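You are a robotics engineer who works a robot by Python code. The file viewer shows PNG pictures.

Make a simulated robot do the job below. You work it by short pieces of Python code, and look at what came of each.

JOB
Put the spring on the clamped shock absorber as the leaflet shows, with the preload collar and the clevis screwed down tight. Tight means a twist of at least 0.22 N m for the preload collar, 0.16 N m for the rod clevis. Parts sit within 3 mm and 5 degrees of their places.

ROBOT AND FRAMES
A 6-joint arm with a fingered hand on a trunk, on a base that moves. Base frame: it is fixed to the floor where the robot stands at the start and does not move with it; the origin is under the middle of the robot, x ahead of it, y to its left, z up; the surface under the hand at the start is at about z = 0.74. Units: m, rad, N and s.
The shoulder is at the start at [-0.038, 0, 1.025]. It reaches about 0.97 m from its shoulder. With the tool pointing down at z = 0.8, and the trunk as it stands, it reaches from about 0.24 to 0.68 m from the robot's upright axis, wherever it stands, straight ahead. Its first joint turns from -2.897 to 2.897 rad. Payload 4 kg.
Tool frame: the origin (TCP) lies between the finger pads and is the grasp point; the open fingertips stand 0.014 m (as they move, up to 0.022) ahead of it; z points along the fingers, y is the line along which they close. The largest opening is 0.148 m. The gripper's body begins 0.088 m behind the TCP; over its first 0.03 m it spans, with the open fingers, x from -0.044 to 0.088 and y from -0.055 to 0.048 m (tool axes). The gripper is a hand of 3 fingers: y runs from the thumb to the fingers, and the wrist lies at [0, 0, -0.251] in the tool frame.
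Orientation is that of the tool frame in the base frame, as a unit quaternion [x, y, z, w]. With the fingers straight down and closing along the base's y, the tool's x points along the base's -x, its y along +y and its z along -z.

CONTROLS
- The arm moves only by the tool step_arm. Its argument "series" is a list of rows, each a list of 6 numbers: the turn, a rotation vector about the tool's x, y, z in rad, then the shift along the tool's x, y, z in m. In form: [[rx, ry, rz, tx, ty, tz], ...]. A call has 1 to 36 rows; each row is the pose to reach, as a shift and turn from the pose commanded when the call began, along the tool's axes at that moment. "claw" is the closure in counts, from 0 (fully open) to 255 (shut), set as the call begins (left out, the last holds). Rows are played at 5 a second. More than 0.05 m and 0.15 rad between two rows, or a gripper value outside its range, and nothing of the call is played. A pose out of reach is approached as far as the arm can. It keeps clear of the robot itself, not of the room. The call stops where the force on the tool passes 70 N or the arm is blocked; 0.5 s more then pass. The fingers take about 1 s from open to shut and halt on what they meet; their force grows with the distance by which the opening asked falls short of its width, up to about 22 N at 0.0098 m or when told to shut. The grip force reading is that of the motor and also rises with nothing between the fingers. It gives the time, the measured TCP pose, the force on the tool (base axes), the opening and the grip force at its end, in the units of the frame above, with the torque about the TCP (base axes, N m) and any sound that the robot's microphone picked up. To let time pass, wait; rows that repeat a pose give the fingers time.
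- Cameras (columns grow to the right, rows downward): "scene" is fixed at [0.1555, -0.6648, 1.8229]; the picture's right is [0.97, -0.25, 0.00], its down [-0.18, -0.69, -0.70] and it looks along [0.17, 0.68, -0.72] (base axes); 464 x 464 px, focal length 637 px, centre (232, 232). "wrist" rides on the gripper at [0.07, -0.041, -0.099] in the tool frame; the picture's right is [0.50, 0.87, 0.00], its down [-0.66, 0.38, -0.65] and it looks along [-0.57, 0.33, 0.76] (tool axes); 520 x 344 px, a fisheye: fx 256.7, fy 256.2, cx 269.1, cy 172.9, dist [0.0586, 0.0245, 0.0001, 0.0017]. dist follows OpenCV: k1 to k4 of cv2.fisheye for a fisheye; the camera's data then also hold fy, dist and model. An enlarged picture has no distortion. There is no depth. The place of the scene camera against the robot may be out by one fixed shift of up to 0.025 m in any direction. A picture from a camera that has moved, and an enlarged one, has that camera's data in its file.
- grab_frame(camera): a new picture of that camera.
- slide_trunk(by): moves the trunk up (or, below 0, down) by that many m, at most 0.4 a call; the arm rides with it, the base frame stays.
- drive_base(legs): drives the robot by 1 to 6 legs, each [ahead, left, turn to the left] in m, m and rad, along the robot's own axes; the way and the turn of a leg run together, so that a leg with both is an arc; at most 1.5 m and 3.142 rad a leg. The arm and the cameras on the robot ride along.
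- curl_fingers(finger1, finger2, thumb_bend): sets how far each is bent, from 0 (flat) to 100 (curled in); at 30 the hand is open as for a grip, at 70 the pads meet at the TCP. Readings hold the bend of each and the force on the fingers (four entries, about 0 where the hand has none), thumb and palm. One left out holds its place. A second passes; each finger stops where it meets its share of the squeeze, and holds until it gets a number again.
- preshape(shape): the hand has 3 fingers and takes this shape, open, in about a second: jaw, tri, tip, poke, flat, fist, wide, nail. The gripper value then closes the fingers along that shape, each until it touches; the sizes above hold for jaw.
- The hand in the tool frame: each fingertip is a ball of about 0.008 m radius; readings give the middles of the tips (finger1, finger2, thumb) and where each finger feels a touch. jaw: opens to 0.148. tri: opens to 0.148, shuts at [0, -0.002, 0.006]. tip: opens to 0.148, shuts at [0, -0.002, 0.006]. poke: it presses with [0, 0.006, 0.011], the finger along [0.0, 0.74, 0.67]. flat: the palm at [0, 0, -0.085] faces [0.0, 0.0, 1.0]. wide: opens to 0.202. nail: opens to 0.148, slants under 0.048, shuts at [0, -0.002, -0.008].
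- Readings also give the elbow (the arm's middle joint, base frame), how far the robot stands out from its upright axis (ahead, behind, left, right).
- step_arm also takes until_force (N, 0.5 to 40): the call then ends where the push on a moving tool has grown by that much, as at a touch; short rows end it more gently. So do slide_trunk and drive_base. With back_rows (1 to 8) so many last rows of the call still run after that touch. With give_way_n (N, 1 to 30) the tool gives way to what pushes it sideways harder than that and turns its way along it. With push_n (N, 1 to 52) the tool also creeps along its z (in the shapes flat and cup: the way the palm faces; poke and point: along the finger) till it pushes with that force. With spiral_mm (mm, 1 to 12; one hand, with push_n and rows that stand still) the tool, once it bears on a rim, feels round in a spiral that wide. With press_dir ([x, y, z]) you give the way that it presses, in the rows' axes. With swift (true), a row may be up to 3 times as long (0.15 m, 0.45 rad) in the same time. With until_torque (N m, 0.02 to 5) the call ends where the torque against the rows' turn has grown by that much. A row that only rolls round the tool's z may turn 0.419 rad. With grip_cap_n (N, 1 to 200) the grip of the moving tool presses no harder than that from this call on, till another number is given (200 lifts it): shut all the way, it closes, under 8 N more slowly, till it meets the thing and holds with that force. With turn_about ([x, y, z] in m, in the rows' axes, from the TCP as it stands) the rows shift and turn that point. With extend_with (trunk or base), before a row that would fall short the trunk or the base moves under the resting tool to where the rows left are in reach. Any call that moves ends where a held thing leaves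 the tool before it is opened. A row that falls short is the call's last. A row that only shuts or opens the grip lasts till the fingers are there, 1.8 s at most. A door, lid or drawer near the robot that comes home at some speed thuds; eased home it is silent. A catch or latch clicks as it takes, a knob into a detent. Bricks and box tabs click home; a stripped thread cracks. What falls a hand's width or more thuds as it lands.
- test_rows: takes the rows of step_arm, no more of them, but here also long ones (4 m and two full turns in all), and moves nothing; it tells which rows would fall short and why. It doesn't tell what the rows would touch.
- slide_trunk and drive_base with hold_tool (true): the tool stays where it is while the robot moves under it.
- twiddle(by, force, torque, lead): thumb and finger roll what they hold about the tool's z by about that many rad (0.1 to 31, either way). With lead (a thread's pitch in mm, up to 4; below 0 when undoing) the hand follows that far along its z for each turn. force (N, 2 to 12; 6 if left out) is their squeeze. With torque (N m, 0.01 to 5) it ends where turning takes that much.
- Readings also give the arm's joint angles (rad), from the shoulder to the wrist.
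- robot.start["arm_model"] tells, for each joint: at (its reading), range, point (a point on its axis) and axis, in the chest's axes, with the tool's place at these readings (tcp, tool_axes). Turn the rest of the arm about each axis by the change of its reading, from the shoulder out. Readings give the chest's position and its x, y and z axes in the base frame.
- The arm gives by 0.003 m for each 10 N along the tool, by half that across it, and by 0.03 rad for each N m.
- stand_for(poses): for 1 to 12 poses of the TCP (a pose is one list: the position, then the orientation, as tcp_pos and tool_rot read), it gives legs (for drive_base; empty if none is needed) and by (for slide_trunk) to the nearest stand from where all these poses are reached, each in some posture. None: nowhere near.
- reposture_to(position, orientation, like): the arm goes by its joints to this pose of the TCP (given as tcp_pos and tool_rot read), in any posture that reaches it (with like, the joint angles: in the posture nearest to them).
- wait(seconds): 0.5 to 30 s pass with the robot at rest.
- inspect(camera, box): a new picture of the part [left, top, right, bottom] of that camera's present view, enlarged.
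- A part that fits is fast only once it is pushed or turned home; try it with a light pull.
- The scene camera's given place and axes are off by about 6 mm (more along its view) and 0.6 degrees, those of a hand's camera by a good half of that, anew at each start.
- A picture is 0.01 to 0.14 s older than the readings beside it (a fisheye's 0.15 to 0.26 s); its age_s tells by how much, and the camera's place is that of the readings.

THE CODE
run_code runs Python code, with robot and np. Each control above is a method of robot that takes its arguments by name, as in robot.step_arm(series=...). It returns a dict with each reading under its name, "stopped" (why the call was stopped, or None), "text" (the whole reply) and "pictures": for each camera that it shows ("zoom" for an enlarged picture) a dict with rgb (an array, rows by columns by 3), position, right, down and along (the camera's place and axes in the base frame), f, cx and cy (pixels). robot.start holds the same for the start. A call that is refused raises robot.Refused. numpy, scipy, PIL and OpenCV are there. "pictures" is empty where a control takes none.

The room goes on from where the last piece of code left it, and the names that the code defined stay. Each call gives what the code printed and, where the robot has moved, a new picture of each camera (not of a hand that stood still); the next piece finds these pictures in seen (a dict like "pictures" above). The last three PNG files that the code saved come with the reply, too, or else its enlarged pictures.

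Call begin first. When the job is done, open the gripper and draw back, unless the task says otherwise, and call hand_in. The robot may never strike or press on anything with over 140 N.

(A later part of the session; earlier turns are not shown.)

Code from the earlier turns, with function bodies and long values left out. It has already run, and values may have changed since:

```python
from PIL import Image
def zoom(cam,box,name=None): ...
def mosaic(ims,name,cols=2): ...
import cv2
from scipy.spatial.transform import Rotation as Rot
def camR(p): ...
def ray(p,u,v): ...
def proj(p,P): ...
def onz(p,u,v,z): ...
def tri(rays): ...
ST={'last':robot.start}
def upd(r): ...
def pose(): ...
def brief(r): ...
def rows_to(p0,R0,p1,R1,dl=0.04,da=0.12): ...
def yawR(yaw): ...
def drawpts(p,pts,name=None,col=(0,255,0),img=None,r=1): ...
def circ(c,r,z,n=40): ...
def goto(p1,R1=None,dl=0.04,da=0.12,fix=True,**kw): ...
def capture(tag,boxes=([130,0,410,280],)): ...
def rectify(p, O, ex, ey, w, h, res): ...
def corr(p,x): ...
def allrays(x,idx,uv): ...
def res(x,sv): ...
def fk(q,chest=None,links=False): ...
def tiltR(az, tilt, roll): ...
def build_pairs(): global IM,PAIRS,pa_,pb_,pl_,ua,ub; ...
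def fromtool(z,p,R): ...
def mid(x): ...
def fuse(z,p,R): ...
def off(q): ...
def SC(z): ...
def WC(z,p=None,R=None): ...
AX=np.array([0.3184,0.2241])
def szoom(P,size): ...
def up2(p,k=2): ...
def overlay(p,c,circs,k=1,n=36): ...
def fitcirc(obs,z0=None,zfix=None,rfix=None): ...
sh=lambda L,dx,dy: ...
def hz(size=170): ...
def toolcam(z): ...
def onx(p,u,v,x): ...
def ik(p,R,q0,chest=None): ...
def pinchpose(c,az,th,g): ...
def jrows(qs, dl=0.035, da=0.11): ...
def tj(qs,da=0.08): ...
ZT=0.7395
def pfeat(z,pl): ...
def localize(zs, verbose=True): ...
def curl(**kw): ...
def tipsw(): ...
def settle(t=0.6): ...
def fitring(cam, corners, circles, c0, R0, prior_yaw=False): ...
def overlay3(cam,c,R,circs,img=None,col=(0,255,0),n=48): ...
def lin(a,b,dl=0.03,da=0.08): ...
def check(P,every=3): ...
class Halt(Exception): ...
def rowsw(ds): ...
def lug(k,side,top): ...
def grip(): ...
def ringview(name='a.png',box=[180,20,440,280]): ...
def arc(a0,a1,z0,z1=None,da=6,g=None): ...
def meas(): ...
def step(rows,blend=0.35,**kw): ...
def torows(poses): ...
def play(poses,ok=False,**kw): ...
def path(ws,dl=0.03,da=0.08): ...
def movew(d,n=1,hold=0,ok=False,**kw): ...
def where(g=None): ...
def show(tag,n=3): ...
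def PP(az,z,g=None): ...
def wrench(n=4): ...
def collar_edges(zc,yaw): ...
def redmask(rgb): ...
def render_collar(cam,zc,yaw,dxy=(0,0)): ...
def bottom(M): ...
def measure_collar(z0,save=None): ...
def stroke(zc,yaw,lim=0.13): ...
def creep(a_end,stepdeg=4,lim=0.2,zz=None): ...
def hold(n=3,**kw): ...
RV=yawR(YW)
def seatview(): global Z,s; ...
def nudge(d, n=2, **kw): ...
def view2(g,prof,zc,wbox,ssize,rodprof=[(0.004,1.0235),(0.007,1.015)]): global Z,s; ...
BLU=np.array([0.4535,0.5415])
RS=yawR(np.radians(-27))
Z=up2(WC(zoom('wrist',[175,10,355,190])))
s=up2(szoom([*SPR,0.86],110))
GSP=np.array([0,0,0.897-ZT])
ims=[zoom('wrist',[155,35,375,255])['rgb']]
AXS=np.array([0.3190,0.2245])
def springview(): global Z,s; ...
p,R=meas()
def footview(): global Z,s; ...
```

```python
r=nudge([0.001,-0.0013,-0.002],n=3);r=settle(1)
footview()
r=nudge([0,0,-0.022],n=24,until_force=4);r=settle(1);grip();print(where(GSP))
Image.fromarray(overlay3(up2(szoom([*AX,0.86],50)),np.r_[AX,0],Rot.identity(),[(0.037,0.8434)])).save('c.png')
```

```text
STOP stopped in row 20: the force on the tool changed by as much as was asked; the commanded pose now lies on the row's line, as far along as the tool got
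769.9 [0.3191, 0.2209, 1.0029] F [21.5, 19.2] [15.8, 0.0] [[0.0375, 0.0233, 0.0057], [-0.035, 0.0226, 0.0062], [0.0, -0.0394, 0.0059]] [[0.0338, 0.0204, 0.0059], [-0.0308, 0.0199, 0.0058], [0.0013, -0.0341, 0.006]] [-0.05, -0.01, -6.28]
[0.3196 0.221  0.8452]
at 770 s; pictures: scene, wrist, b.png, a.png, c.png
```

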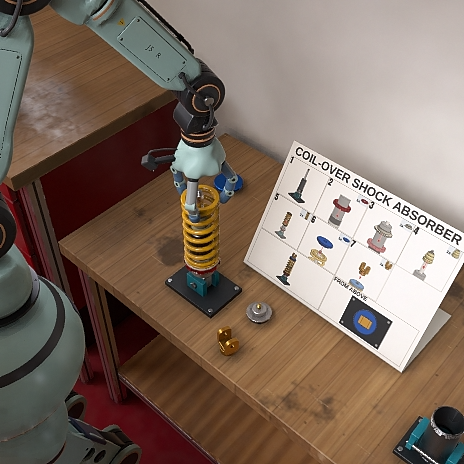

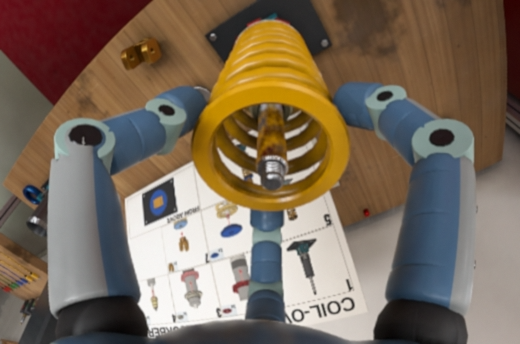

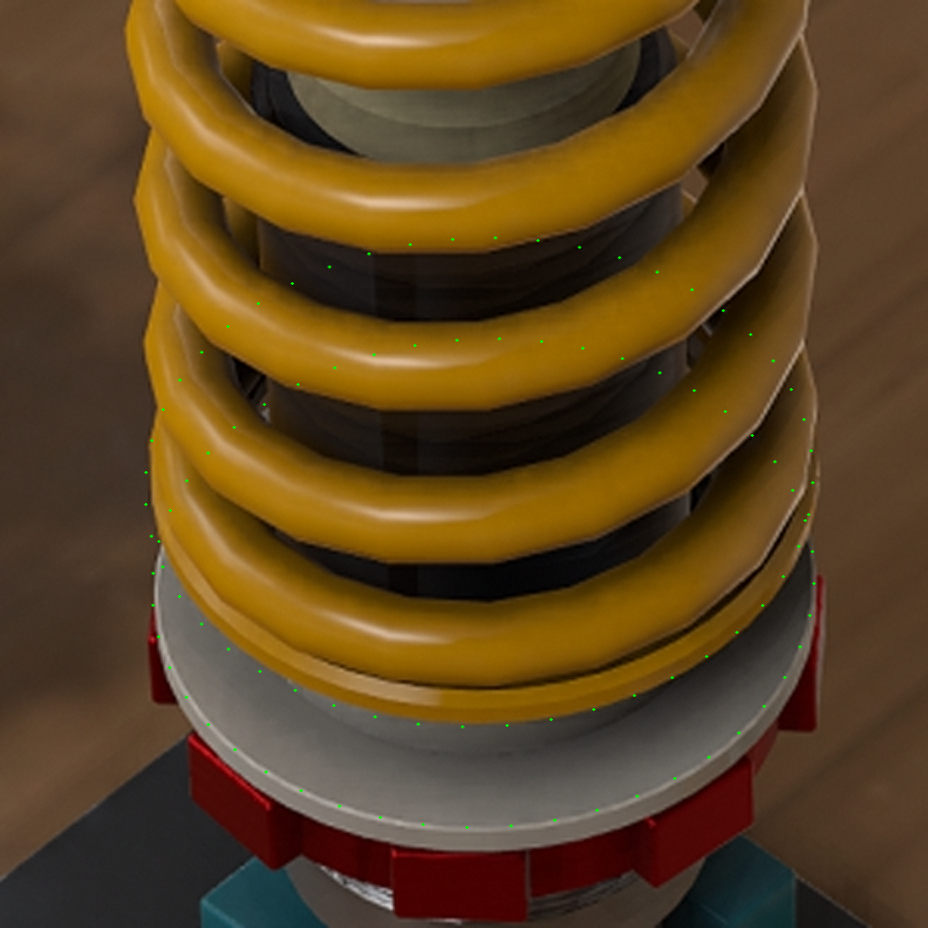

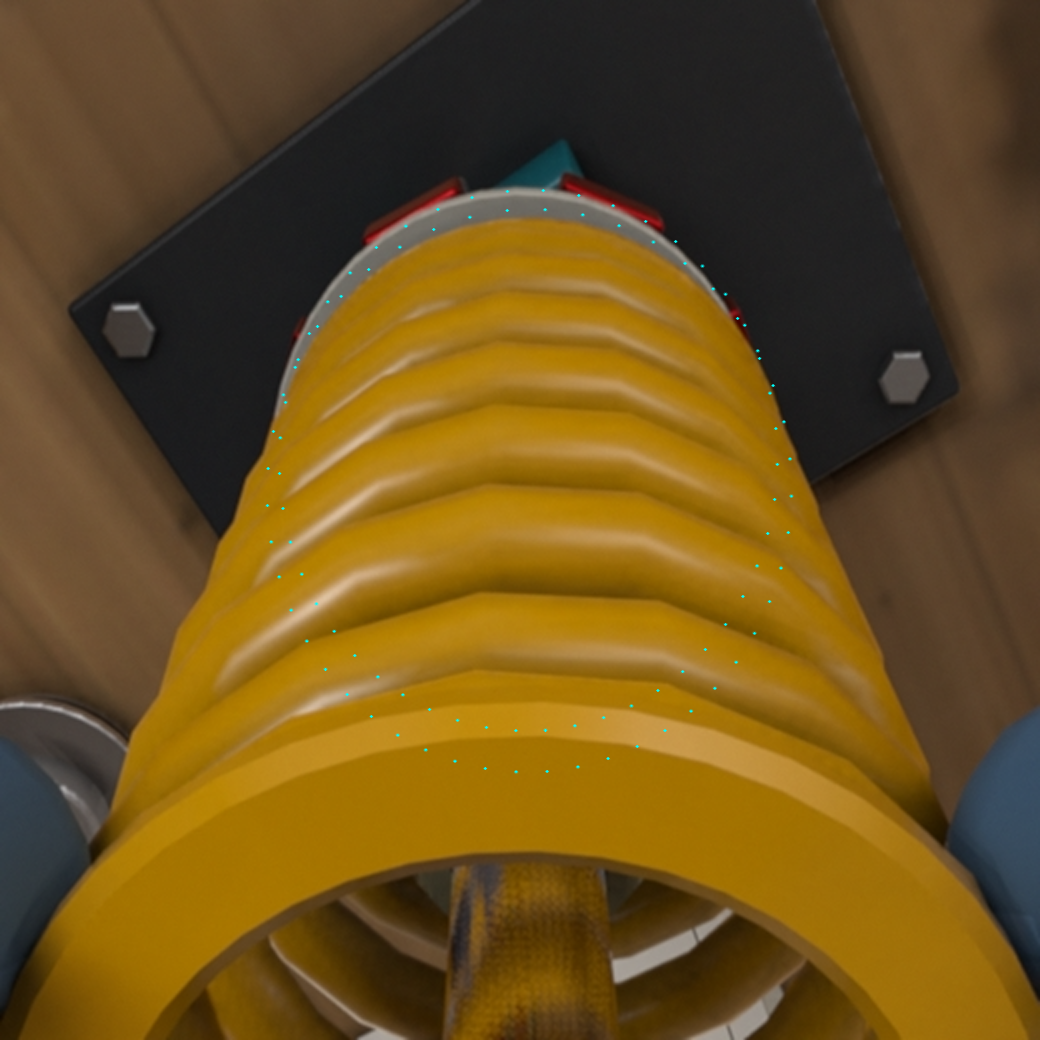

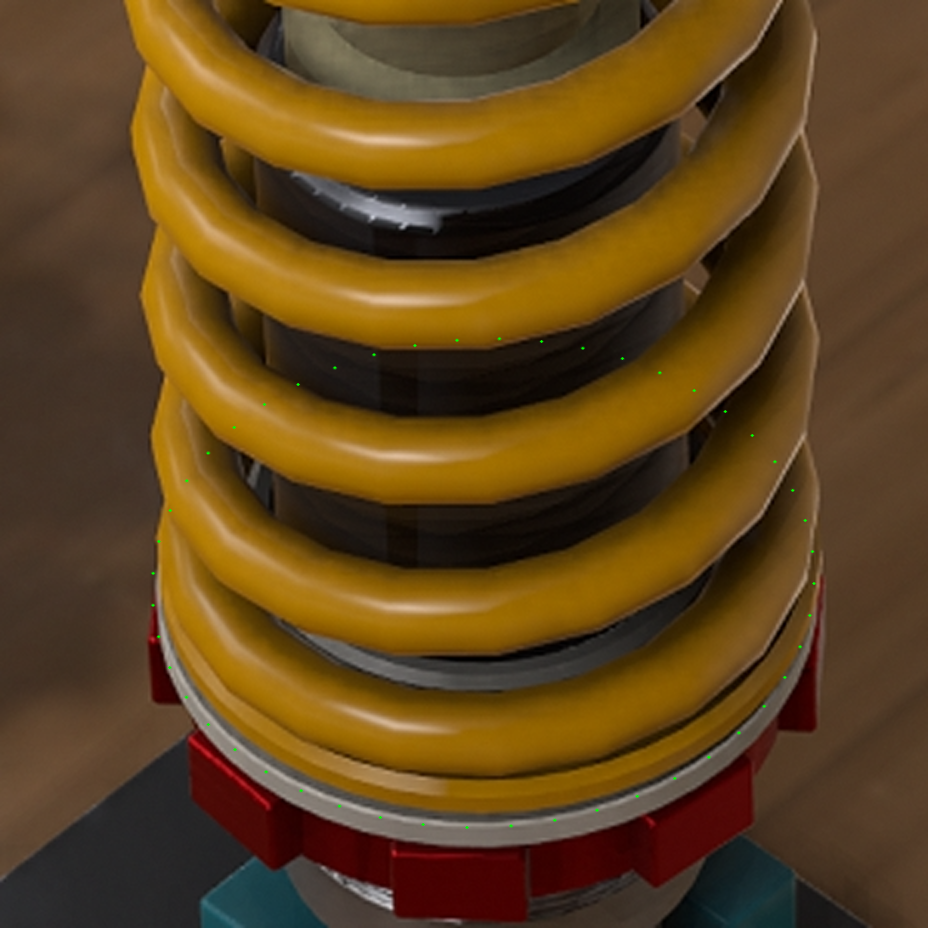

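```python
for k in range(6):
    r=nudge([0,0,-0.0012],n=2,until_force=8);r=settle();grip()
    if r['mean force'][2]>1.0: break
r=hold(8,claw=100);print(r['finger forces'],r['grip_width']);ST['cmd']=meas()
r=play(path([(np.r_[AXS,1.08],RS)],dl=0.012));r=settle()
s=up2(szoom([*AX,0.93],110));Image.fromarray(overlay3(s,np.r_[AX,0.8434],Rot.identity(),[(0.037,0),(0.0365,0.1655),(0.0274,0.1655)])).save('b.png')
Image.fromarray(overlay3(up2(szoom([*AX,0.86],50)),np.r_[AX,0],Rot.identity(),[(0.037,0.8434)])).save('c.png')
Z=up2(WC(zoom('wrist',[185,20,345,180])));Image.fromarray(overlay3(Z,np.r_[AX,0.8434],Rot.identity(),[(0.0365,0.1655),(0.0274,0.1655),(0.004,0.180)])).save('a.png')
```

```text
771.3 [0.3192, 0.2206, 1.0027] F [21.9, 19.4] [15.7, 0.0] [[0.0375, 0.0233, 0.0057], [-0.035, 0.0226, 0.0062], [0.0, -0.0394, 0.0059]] [[0.0339, 0.0209, 0.0064], [-0.0308, 0.02, 0.0061], [0.0011, -0.0336, 0.0046]] [-0.54, 0.35, -3.94]
772.8 [0.3199, 0.2201, 1.0014] F [22.1, 19.8] [15.7, 0.1] [[0.0375, 0.0233, 0.0057], [-0.0352, 0.0222, 0.0045], [0.0, -0.0394, 0.0059]] [[0.034, 0.0212, 0.0067], [-0.0309, 0.0204, 0.0051], [0.0015, -0.0341, 0.0058]] [-0.02, 0.99, -0.54]
774.4 [0.3191, 0.2202, 1.0022] F [22.6, 20.1] [15.8, 0.1] [[0.0375, 0.0233, 0.0057], [-0.0352, 0.0222, 0.0045], [0.0, -0.0394, 0.0059]] [[0.0344, 0.0217, 0.006], [-0.0308, 0.0202, 0.0058], [0.0008, -0.0337, 0.0044]] [0.53, 1.35, 2.53]
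[0.0, 0.0, 0.0, 0.0, 0.0, 0.1] 0.0892
at 780 s; pictures: scene, wrist, b.png, c.png, a.png
```

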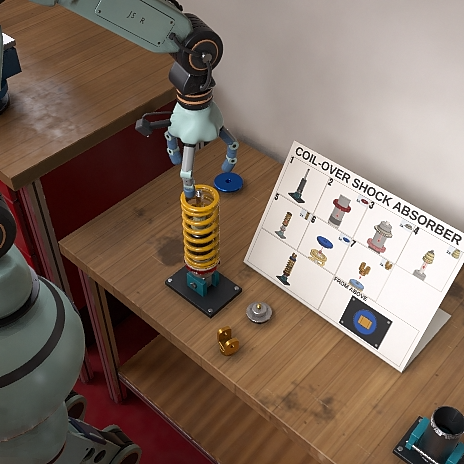

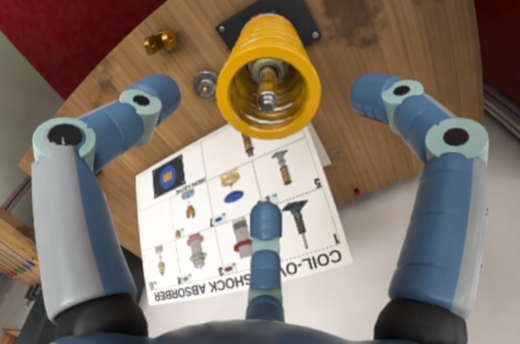

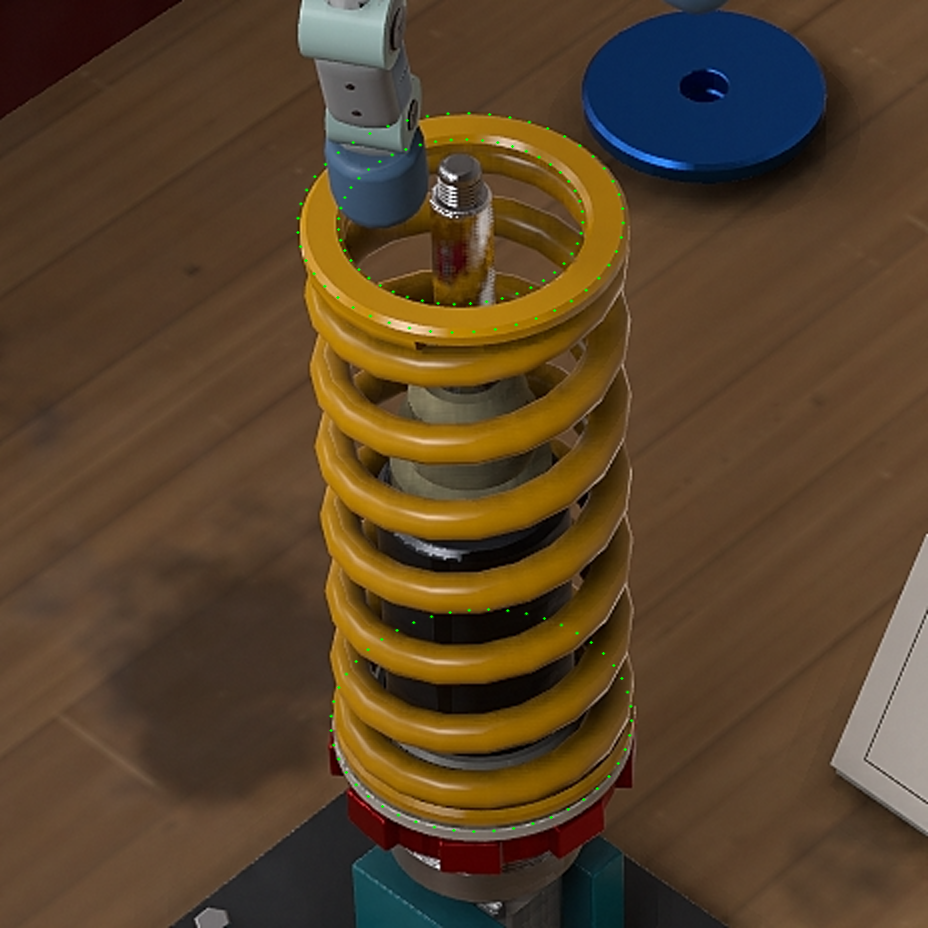

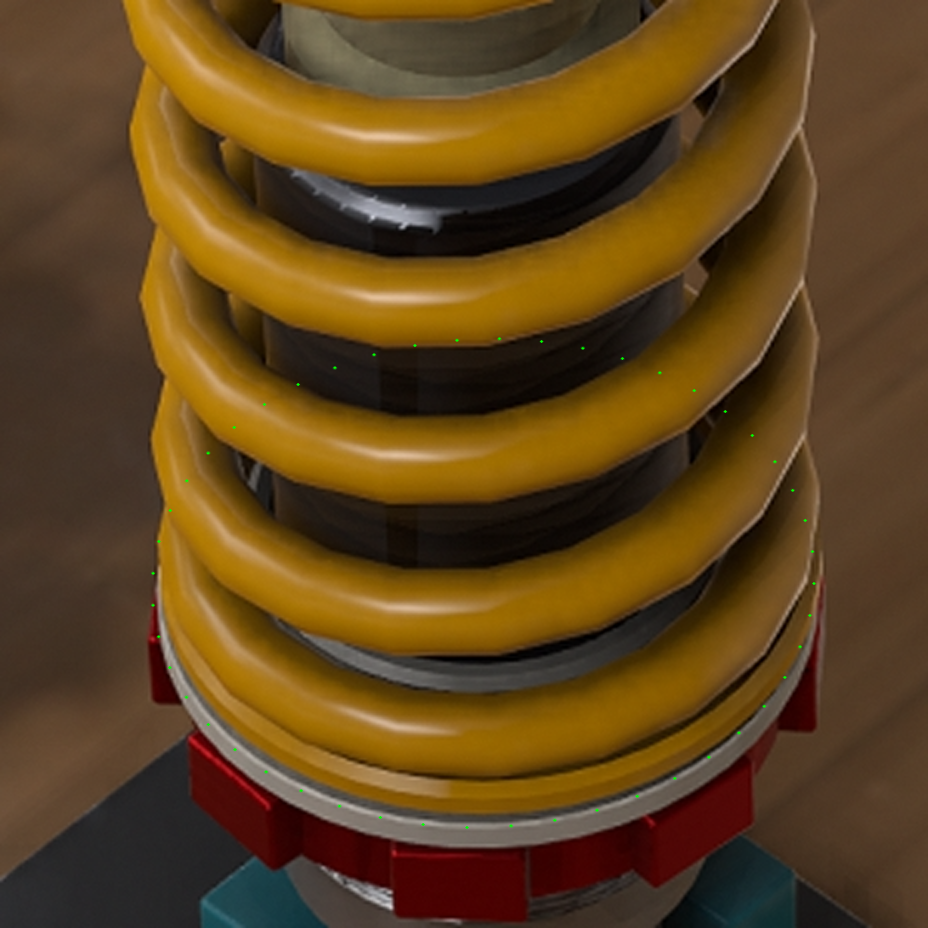

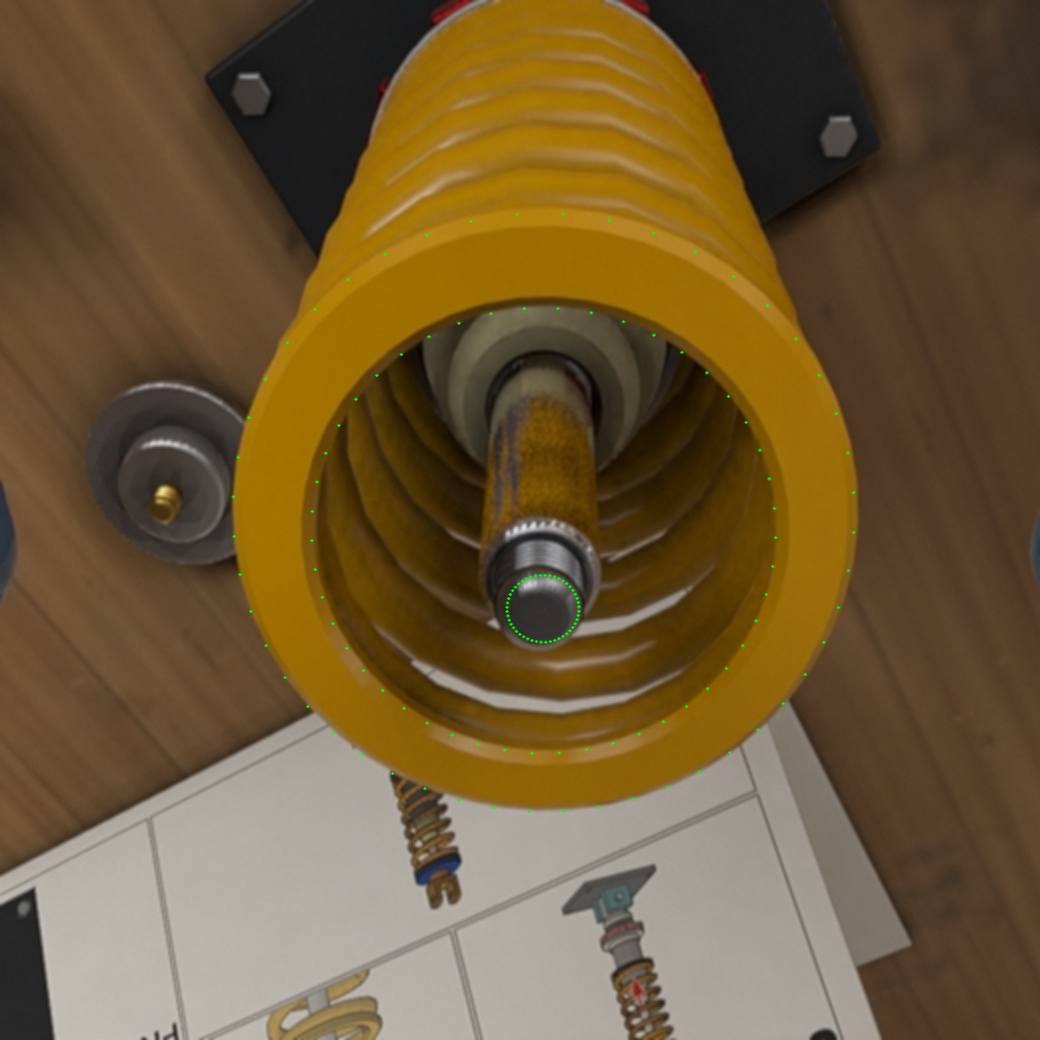

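```python
P=path([(np.array([0.40,0.42,1.08]),RV),(np.r_[BLU,0.92],RV),(np.r_[BLU,0.79],RV)],dl=0.02);check(P,4)
print(robot.test_rows(series=torows(P))['text'])
r=play(P,claw=100);r=hold(2);r=settle();grip()
Z=up2(WC(zoom('wrist',[195,25,335,165])));s=up2(szoom([*BLU,0.748],40))
pr=[(0.037,0.0135),(0.037,0.009),(0.0074,0.0145),(0.0266,0)]
Image.fromarray(overlay3(Z,np.r_[BLU,ZT],Rot.identity(),pr)).save('a.png');Image.fromarray(overlay3(s,np.r_[BLU,ZT],Rot.identity(),pr)).save('b.png')
```

```text
0 [0.326 0.242 1.079] [ 0.3   0.12  2.04  0.03  0.9  -0.72] 0.0 arm-rod 0.196
4 [0.355 0.313 1.079] [ 0.17  0.24  1.85  0.02  0.96 -0.31] 0.0 arm-rod 0.218
8 [0.385 0.384 1.08 ] [0.07 0.39 1.62 0.01 1.04 0.07] 0.0 arm-rod 0.262
12 [0.41  0.442 1.051] [0.01 0.55 1.43 0.   1.07 0.28] 0.0 arm-rod 0.289
16 [0.429 0.486 0.993] [-0.03  0.73  1.27 -0.    1.05  0.32] 0.0 arm-rod 0.305
20 [0.449 0.53  0.935] [-0.07  0.94  1.04 -0.01  1.07  0.35] 0.0 arm-rod 0.302
24 [0.454 0.542 0.864] [-0.07  1.08  0.96 -0.01  1.01  0.36] 0.0 arm-rod 0.265
28 [0.454 0.542 0.79 ] [-0.07  1.22  0.89 -0.01  0.94  0.36] 0.0 arm-rod 0.228
every row is in reach
fingertips at the last pose, as now bent (base frame): [[0.465, 0.595, 0.781], [0.496, 0.509, 0.782], [0.405, 0.524, 0.781]]
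787.7 [0.4546, 0.5422, 0.7866] F [0.1, 0.0] [0.0, 0.0] [[0.0459, 0.0276, 0.0059], [-0.0458, 0.0276, 0.0064], [-0.0002, -0.0524, 0.0061]] None [-0.05, -0.02, 0.21]
at 788 s; pictures: scene, wrist, a.png, b.png
```

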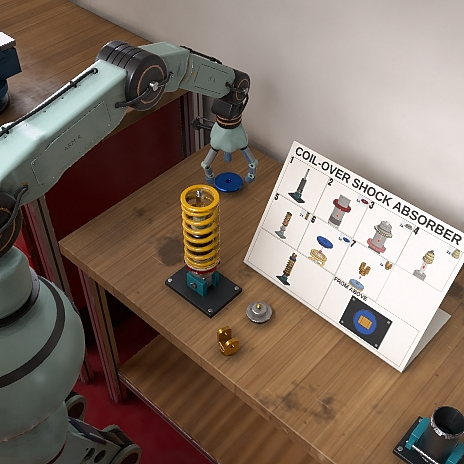

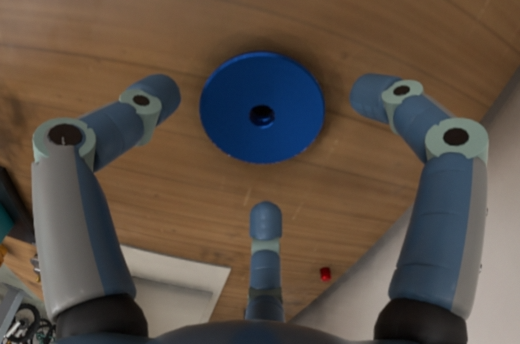

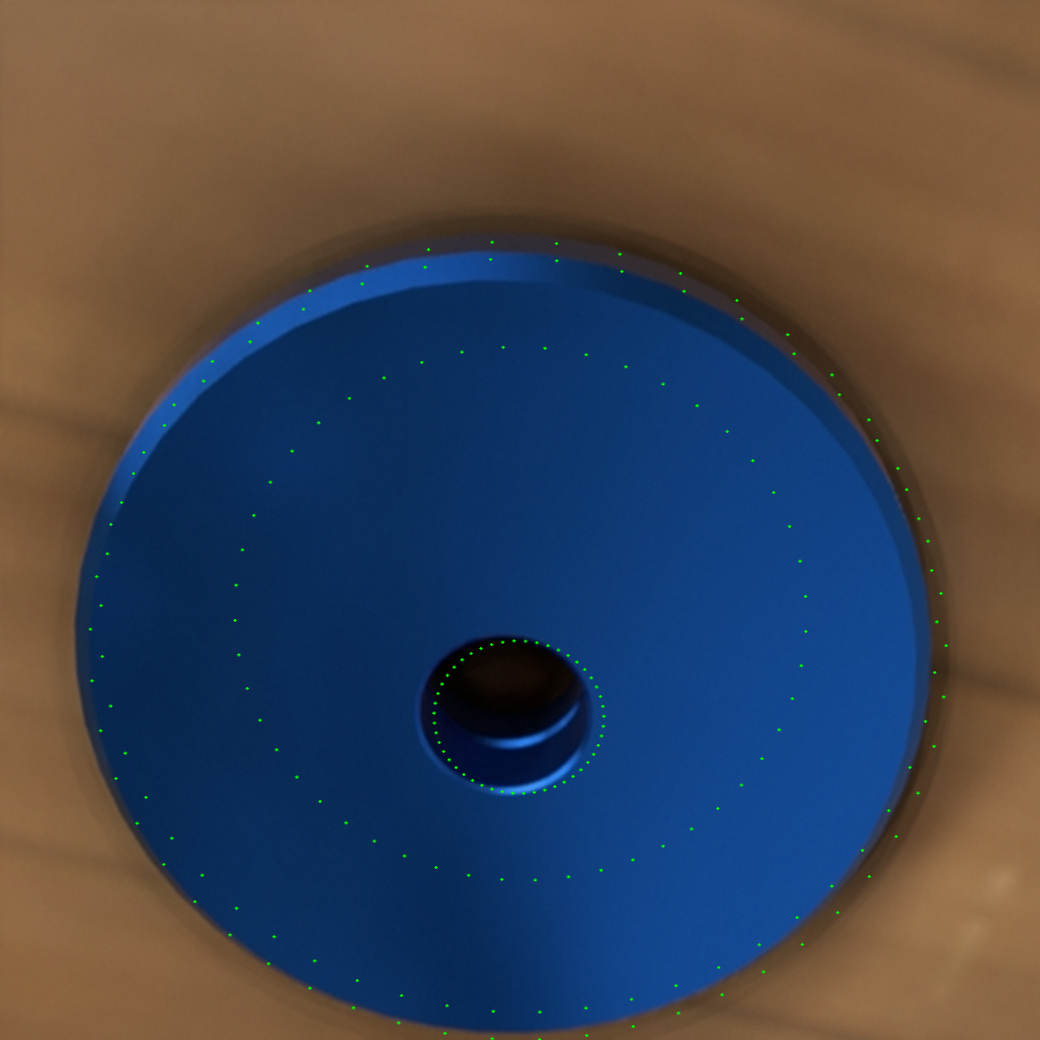

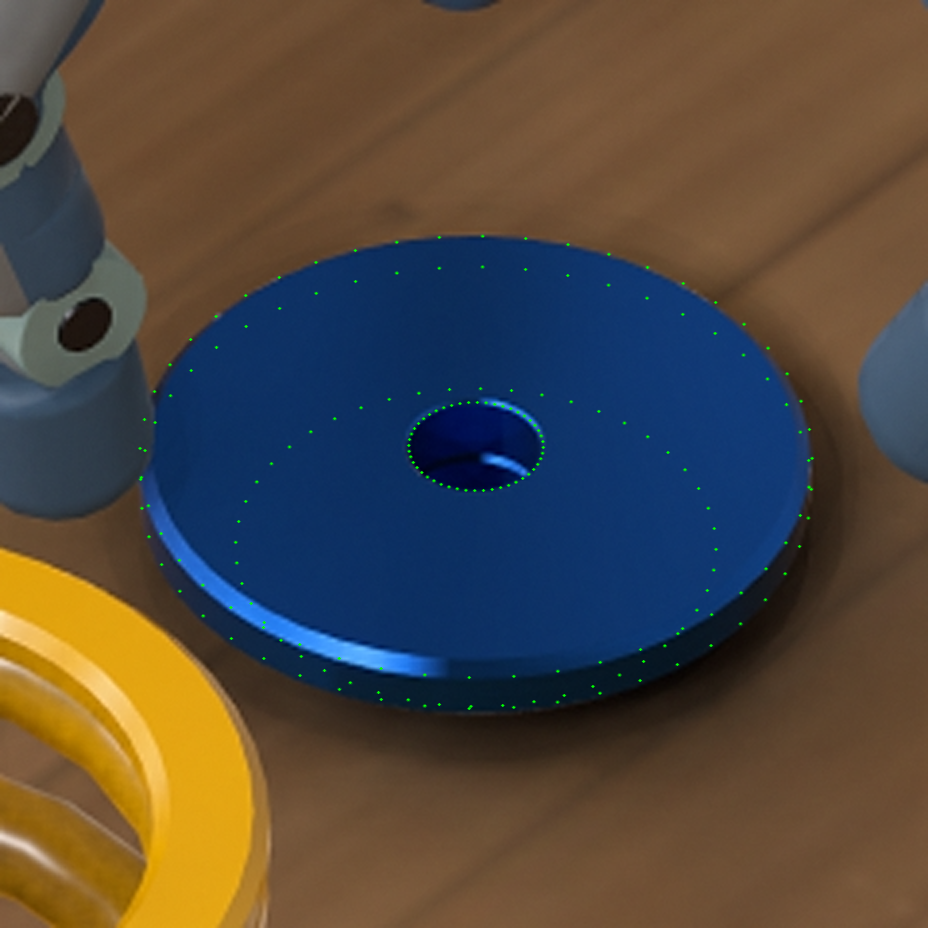

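```python
B3=BLU+[-0.0012,-0.0007]
def servo(p,R,n=2):
    for i in range(n):
        play([(np.array(p),R)]*2)
    return meas()[0]-p
r=play(path([(np.r_[B3,0.768],RV)],dl=0.005),until_force=3,claw=108);print(servo(np.r_[B3,0.768],RV))
r=play(path([(np.r_[B3,0.7578],RV)],dl=0.003),until_force=3);print(servo(np.r_[B3,0.7578],RV,1));r=settle();grip()
r=hold(10,claw=255,grip_cap_n=9);r=settle();grip();print(r['grip_width'])
z0=meas()[0][2]
r=movew([0,0,0.012],n=8);r=settle();grip()
GR=np.array([0,0,z0-ZT]);print(GR)
pr=[(0.037,0.0135),(0.037,0.008),(0.0074,0.0145)]
c=where(GR);Z=up2(WC(zoom('wrist',[175,55,355,235])));s=up2(szoom(c+[0,0,0.01],50))
Image.fromarray(overlay3(Z,c,Rot.identity(),pr)).save('a.png');Image.fromarray(overlay3(s,c,Rot.identity(),pr)).save('b.png')
```

```text
[ 0.0004  0.0001 -0.0004]
[0.0002 0.0009 0.0003]
792.5 [0.4527, 0.5416, 0.7578] F [0.0, 0.0] [0.0, 0.0] [[0.0442, 0.0246, 0.0058], [-0.0424, 0.0244, 0.0062], [-0.0001, -0.0521, 0.0063]] None [-0.49, -0.22, 0.11]
796.1 [0.4527, 0.5416, 0.7576] F [6.9, 8.4] [7.8, 0.0] [[0.0361, 0.0214, 0.0053], [-0.0363, 0.0205, 0.0067], [-0.0001, -0.042, 0.0061]] [[0.0319, 0.0184, 0.0067], [-0.0322, 0.0182, 0.0057], [0.0, -0.0372, 0.0059]] [0.27, -0.07, -0.02]
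0.069
798.7 [0.4514, 0.5406, 0.7692] F [7.4, 7.8] [8.4, 0.0] [[0.0359, 0.0214, 0.0048], [-0.0363, 0.0205, 0.0067], [-0.0001, -0.042, 0.0061]] [[0.032, 0.0173, 0.0063], [-0.0322, 0.0189, 0.0061], [-0.0003, -0.0374, 0.0059]] [-0.23, 0.1, -1.04]
[0.    0.    0.018]
at 799 s; pictures: scene, wrist, a.png, b.png
```

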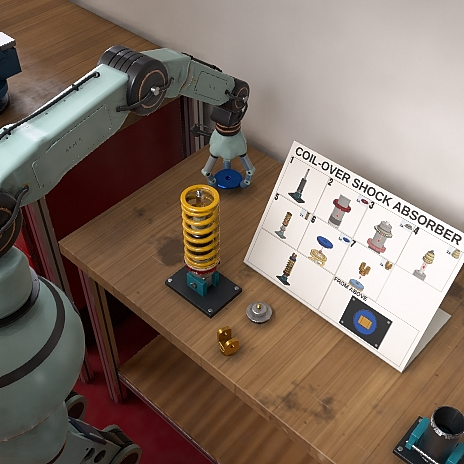

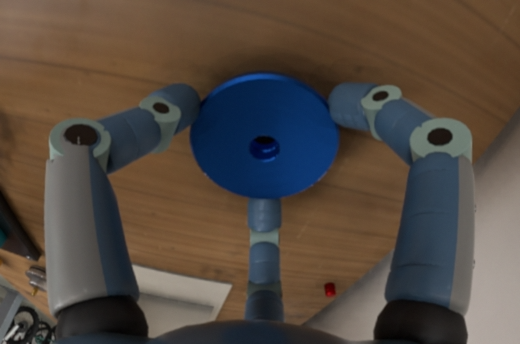

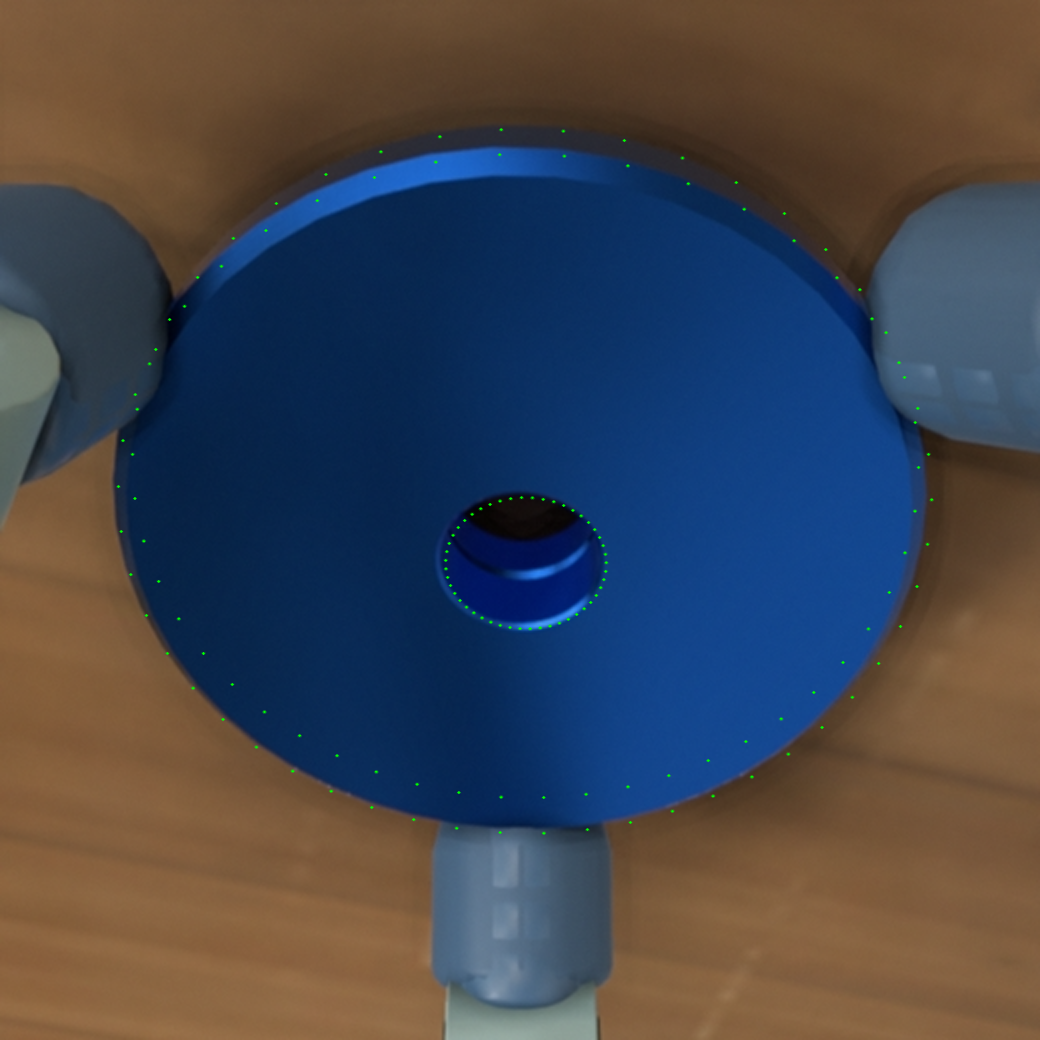

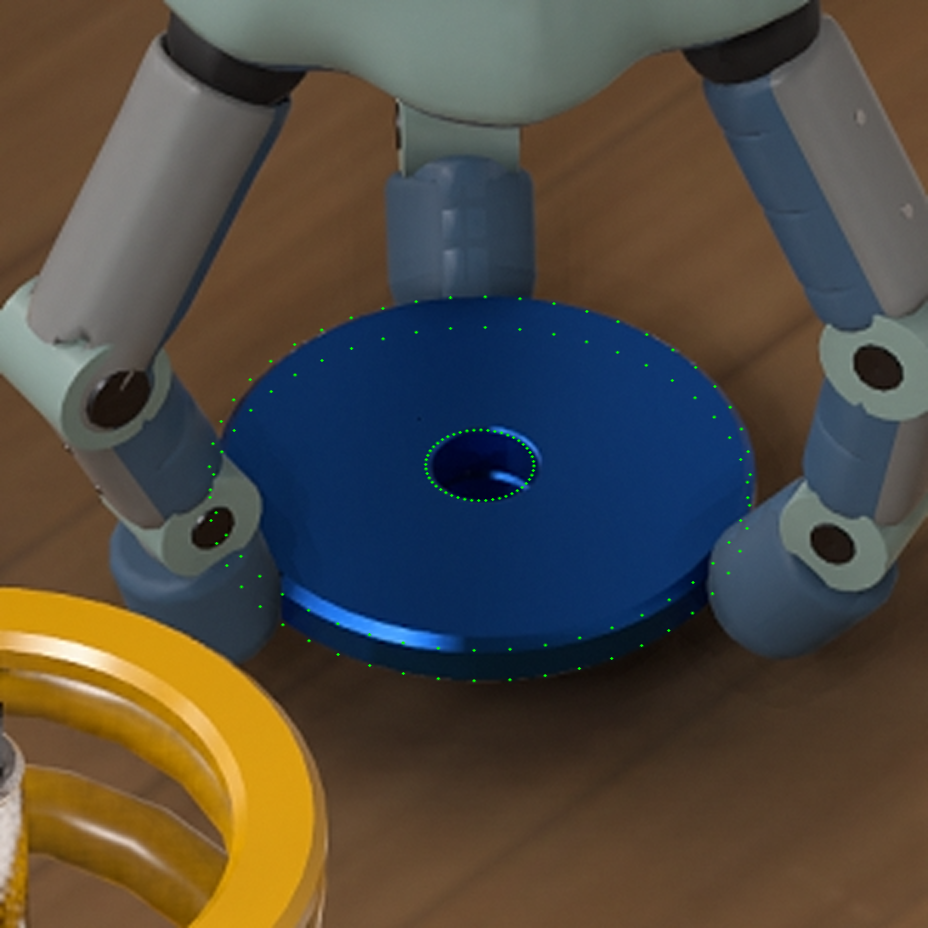

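```python
p,R=ST['cmd'];i0=zoom('wrist',[215,100,315,180])['rgb']
ds=[[0,0,0.016],[0,0,0.016],[0,0,0],[0,0,0],[0,0,0.016],[-0.02,0,0.002],[-0.02,0,0.002],[0,0,0.002],[0,0,0]]
r=play([(p+np.array(d,float),R) for d in ds]);r=settle(2);grip();i1=zoom('wrist',[215,100,315,180])['rgb']
sft=cv2.phaseCorrelate(i0[150:450,130:400,2].astype(np.float32),i1[150:450,130:400,2].astype(np.float32));print(sft)
assert min(r['finger forces'][:2])>5 and np.hypot(*sft[0])<4
r=play(path([(np.array([0.44,0.52,0.93]),RV),(np.array([0.40,0.42,1.075]),RV)],dl=0.012));grip()
AXT=np.array([0.3186,0.2245])
r=play(path([(np.r_[AXT,1.075],RV)],dl=0.012));grip()
r=play(path([(np.r_[AXT,1.046],RV)],dl=0.004),until_force=3);print(servo(np.r_[AXT,1.046],RV,1));r=settle();grip()
view2(GR,pr,1.025,[175,30,355,210],56,rodprof=[(0.004,1.0235),(0.037,1.008)])
```

```text
803.0 [0.4529, 0.5387, 0.7691] F [7.1, 7.3] [8.6, 0.1] [[0.0372, 0.0208, 0.0069], [-0.0363, 0.0205, 0.0067], [-0.0001, -0.042, 0.0061]] [[0.0316, 0.0173, 0.0063], [-0.0325, 0.0192, 0.0063], [0.0, -0.0369, 0.0052]] [-0.06, -0.17, -1.26]
((0.778649511454347, -2.3410678367453386), 1.0104081803310065)
809.3 [0.4016, 0.4206, 1.0747] F [7.4, 7.7] [8.6, 0.0] [[0.0367, 0.0209, 0.0055], [-0.0363, 0.0205, 0.0067], [-0.0001, -0.042, 0.0061]] [[0.0322, 0.0166, 0.0061], [-0.0321, 0.0188, 0.006], [-0.0002, -0.0371, 0.006]] [-0.6, 0.4, -1.6]
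813.4 [0.3185, 0.2247, 1.0757] F [7.2, 7.8] [8.5, 0.1] [[0.0367, 0.0209, 0.0055], [-0.0363, 0.0205, 0.0067], [-0.0001, -0.042, 0.0061]] [[0.0319, 0.0169, 0.0064], [-0.032, 0.0182, 0.0062], [0.0, -0.0365, 0.0062]] [-0.7, -0.6, -2.0]
[-0.     -0.0004 -0.0003]
816.6 [0.3184, 0.2241, 1.0454] F [7.3, 8.1] [8.6, 0.0] [[0.0356, 0.0211, 0.0053], [-0.0363, 0.0205, 0.0067], [-0.0001, -0.042, 0.0061]] [[0.0318, 0.0188, 0.0064], [-0.0326, 0.0176, 0.006], [0.0004, -0.0364, 0.0061]] [0.02, -0.09, -1.24]
at 817 s; pictures: scene, wrist, a.png, b.png
```

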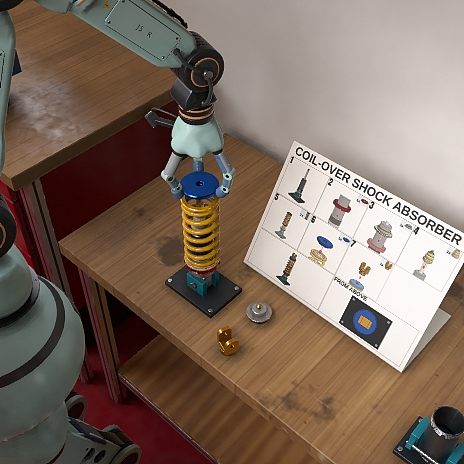

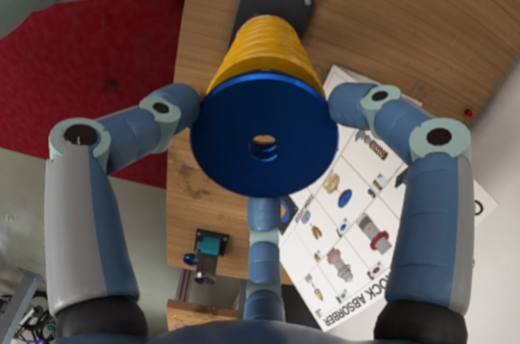

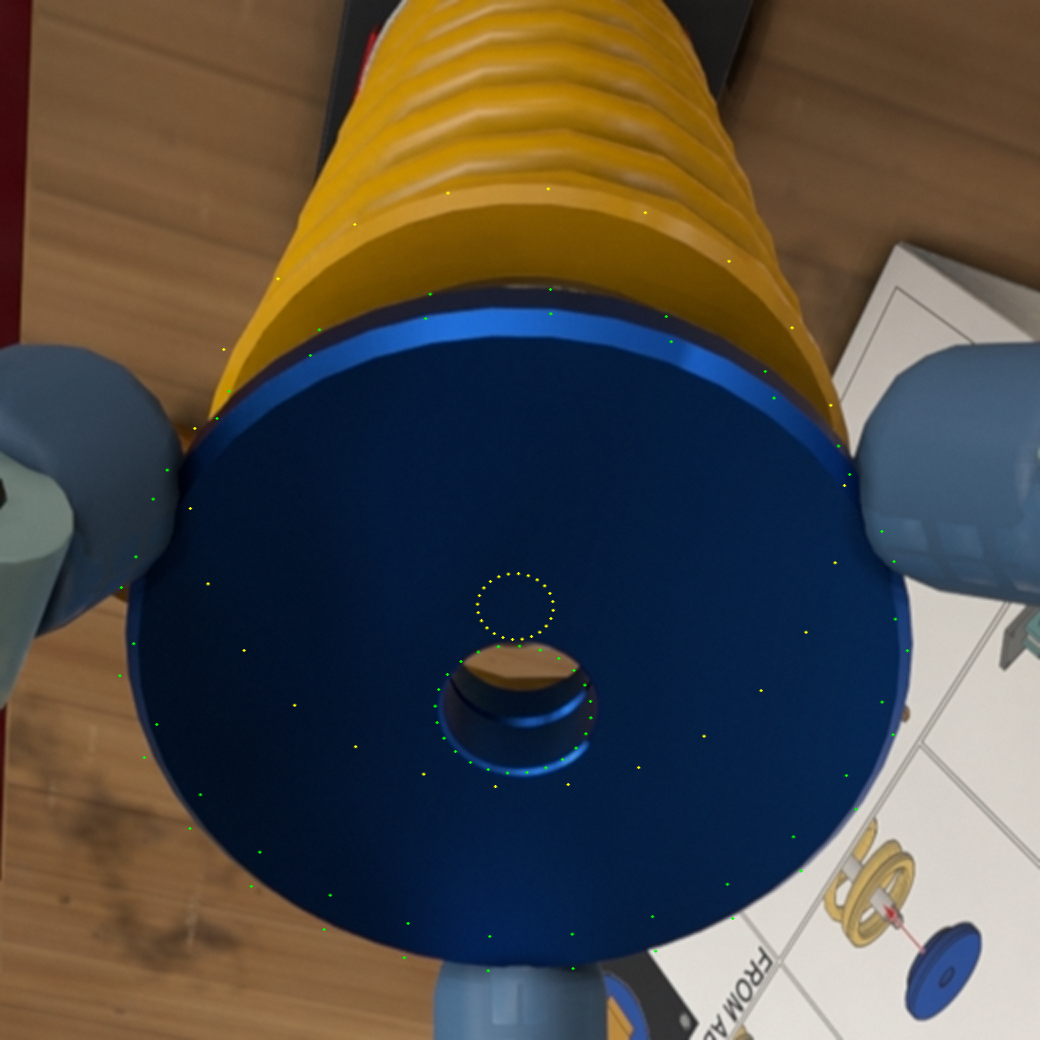

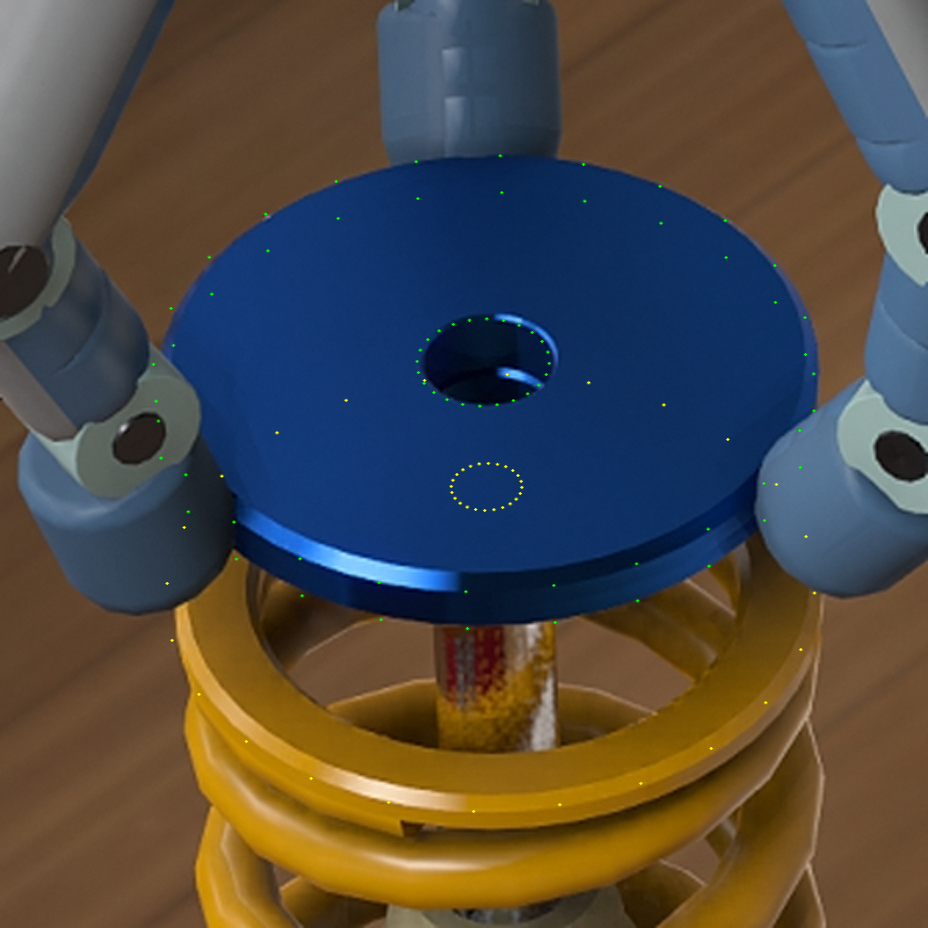

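```python
r=nudge([-0.0006,0.00025,-0.008],n=6,until_force=3);r=settle();grip()
r=nudge([0,0,-0.021],n=26,until_force=3.5);r=settle();grip();print(where(GR))
view2(GR,pr,1.02,[175,30,355,210],56,rodprof=[(0.004,1.0235),(0.037,1.008)])
```

```text
818.8 [0.3195, 0.2248, 1.0372] F [7.5, 8.4] [8.6, 0.0] [[0.0366, 0.0215, 0.0058], [-0.0377, 0.0214, 0.0047], [-0.0001, -0.042, 0.0061]] [[0.0321, 0.018, 0.0055], [-0.0321, 0.0185, 0.0059], [-0.0002, -0.0373, 0.0056]] [0.05, -0.07, -1.01]
STOP stopped in row 25: the force on the tool changed by as much as was asked; the commanded pose now lies on the row's line, as far along as the tool got
824.9 [0.3187, 0.2255, 1.0195] F [6.7, 7.9] [8.2, 0.0] [[0.0366, 0.0215, 0.0058], [-0.0377, 0.0214, 0.0047], [-0.0003, -0.0433, 0.0067]] [[0.0319, 0.0177, 0.0059], [-0.0317, 0.0175, 0.0046], [-0.0003, -0.0368, 0.0076]] [-0.24, -0.24, 0.07]
[0.3184 0.225  1.0017]
at 825 s; pictures: scene, wrist, a.png, b.png
```

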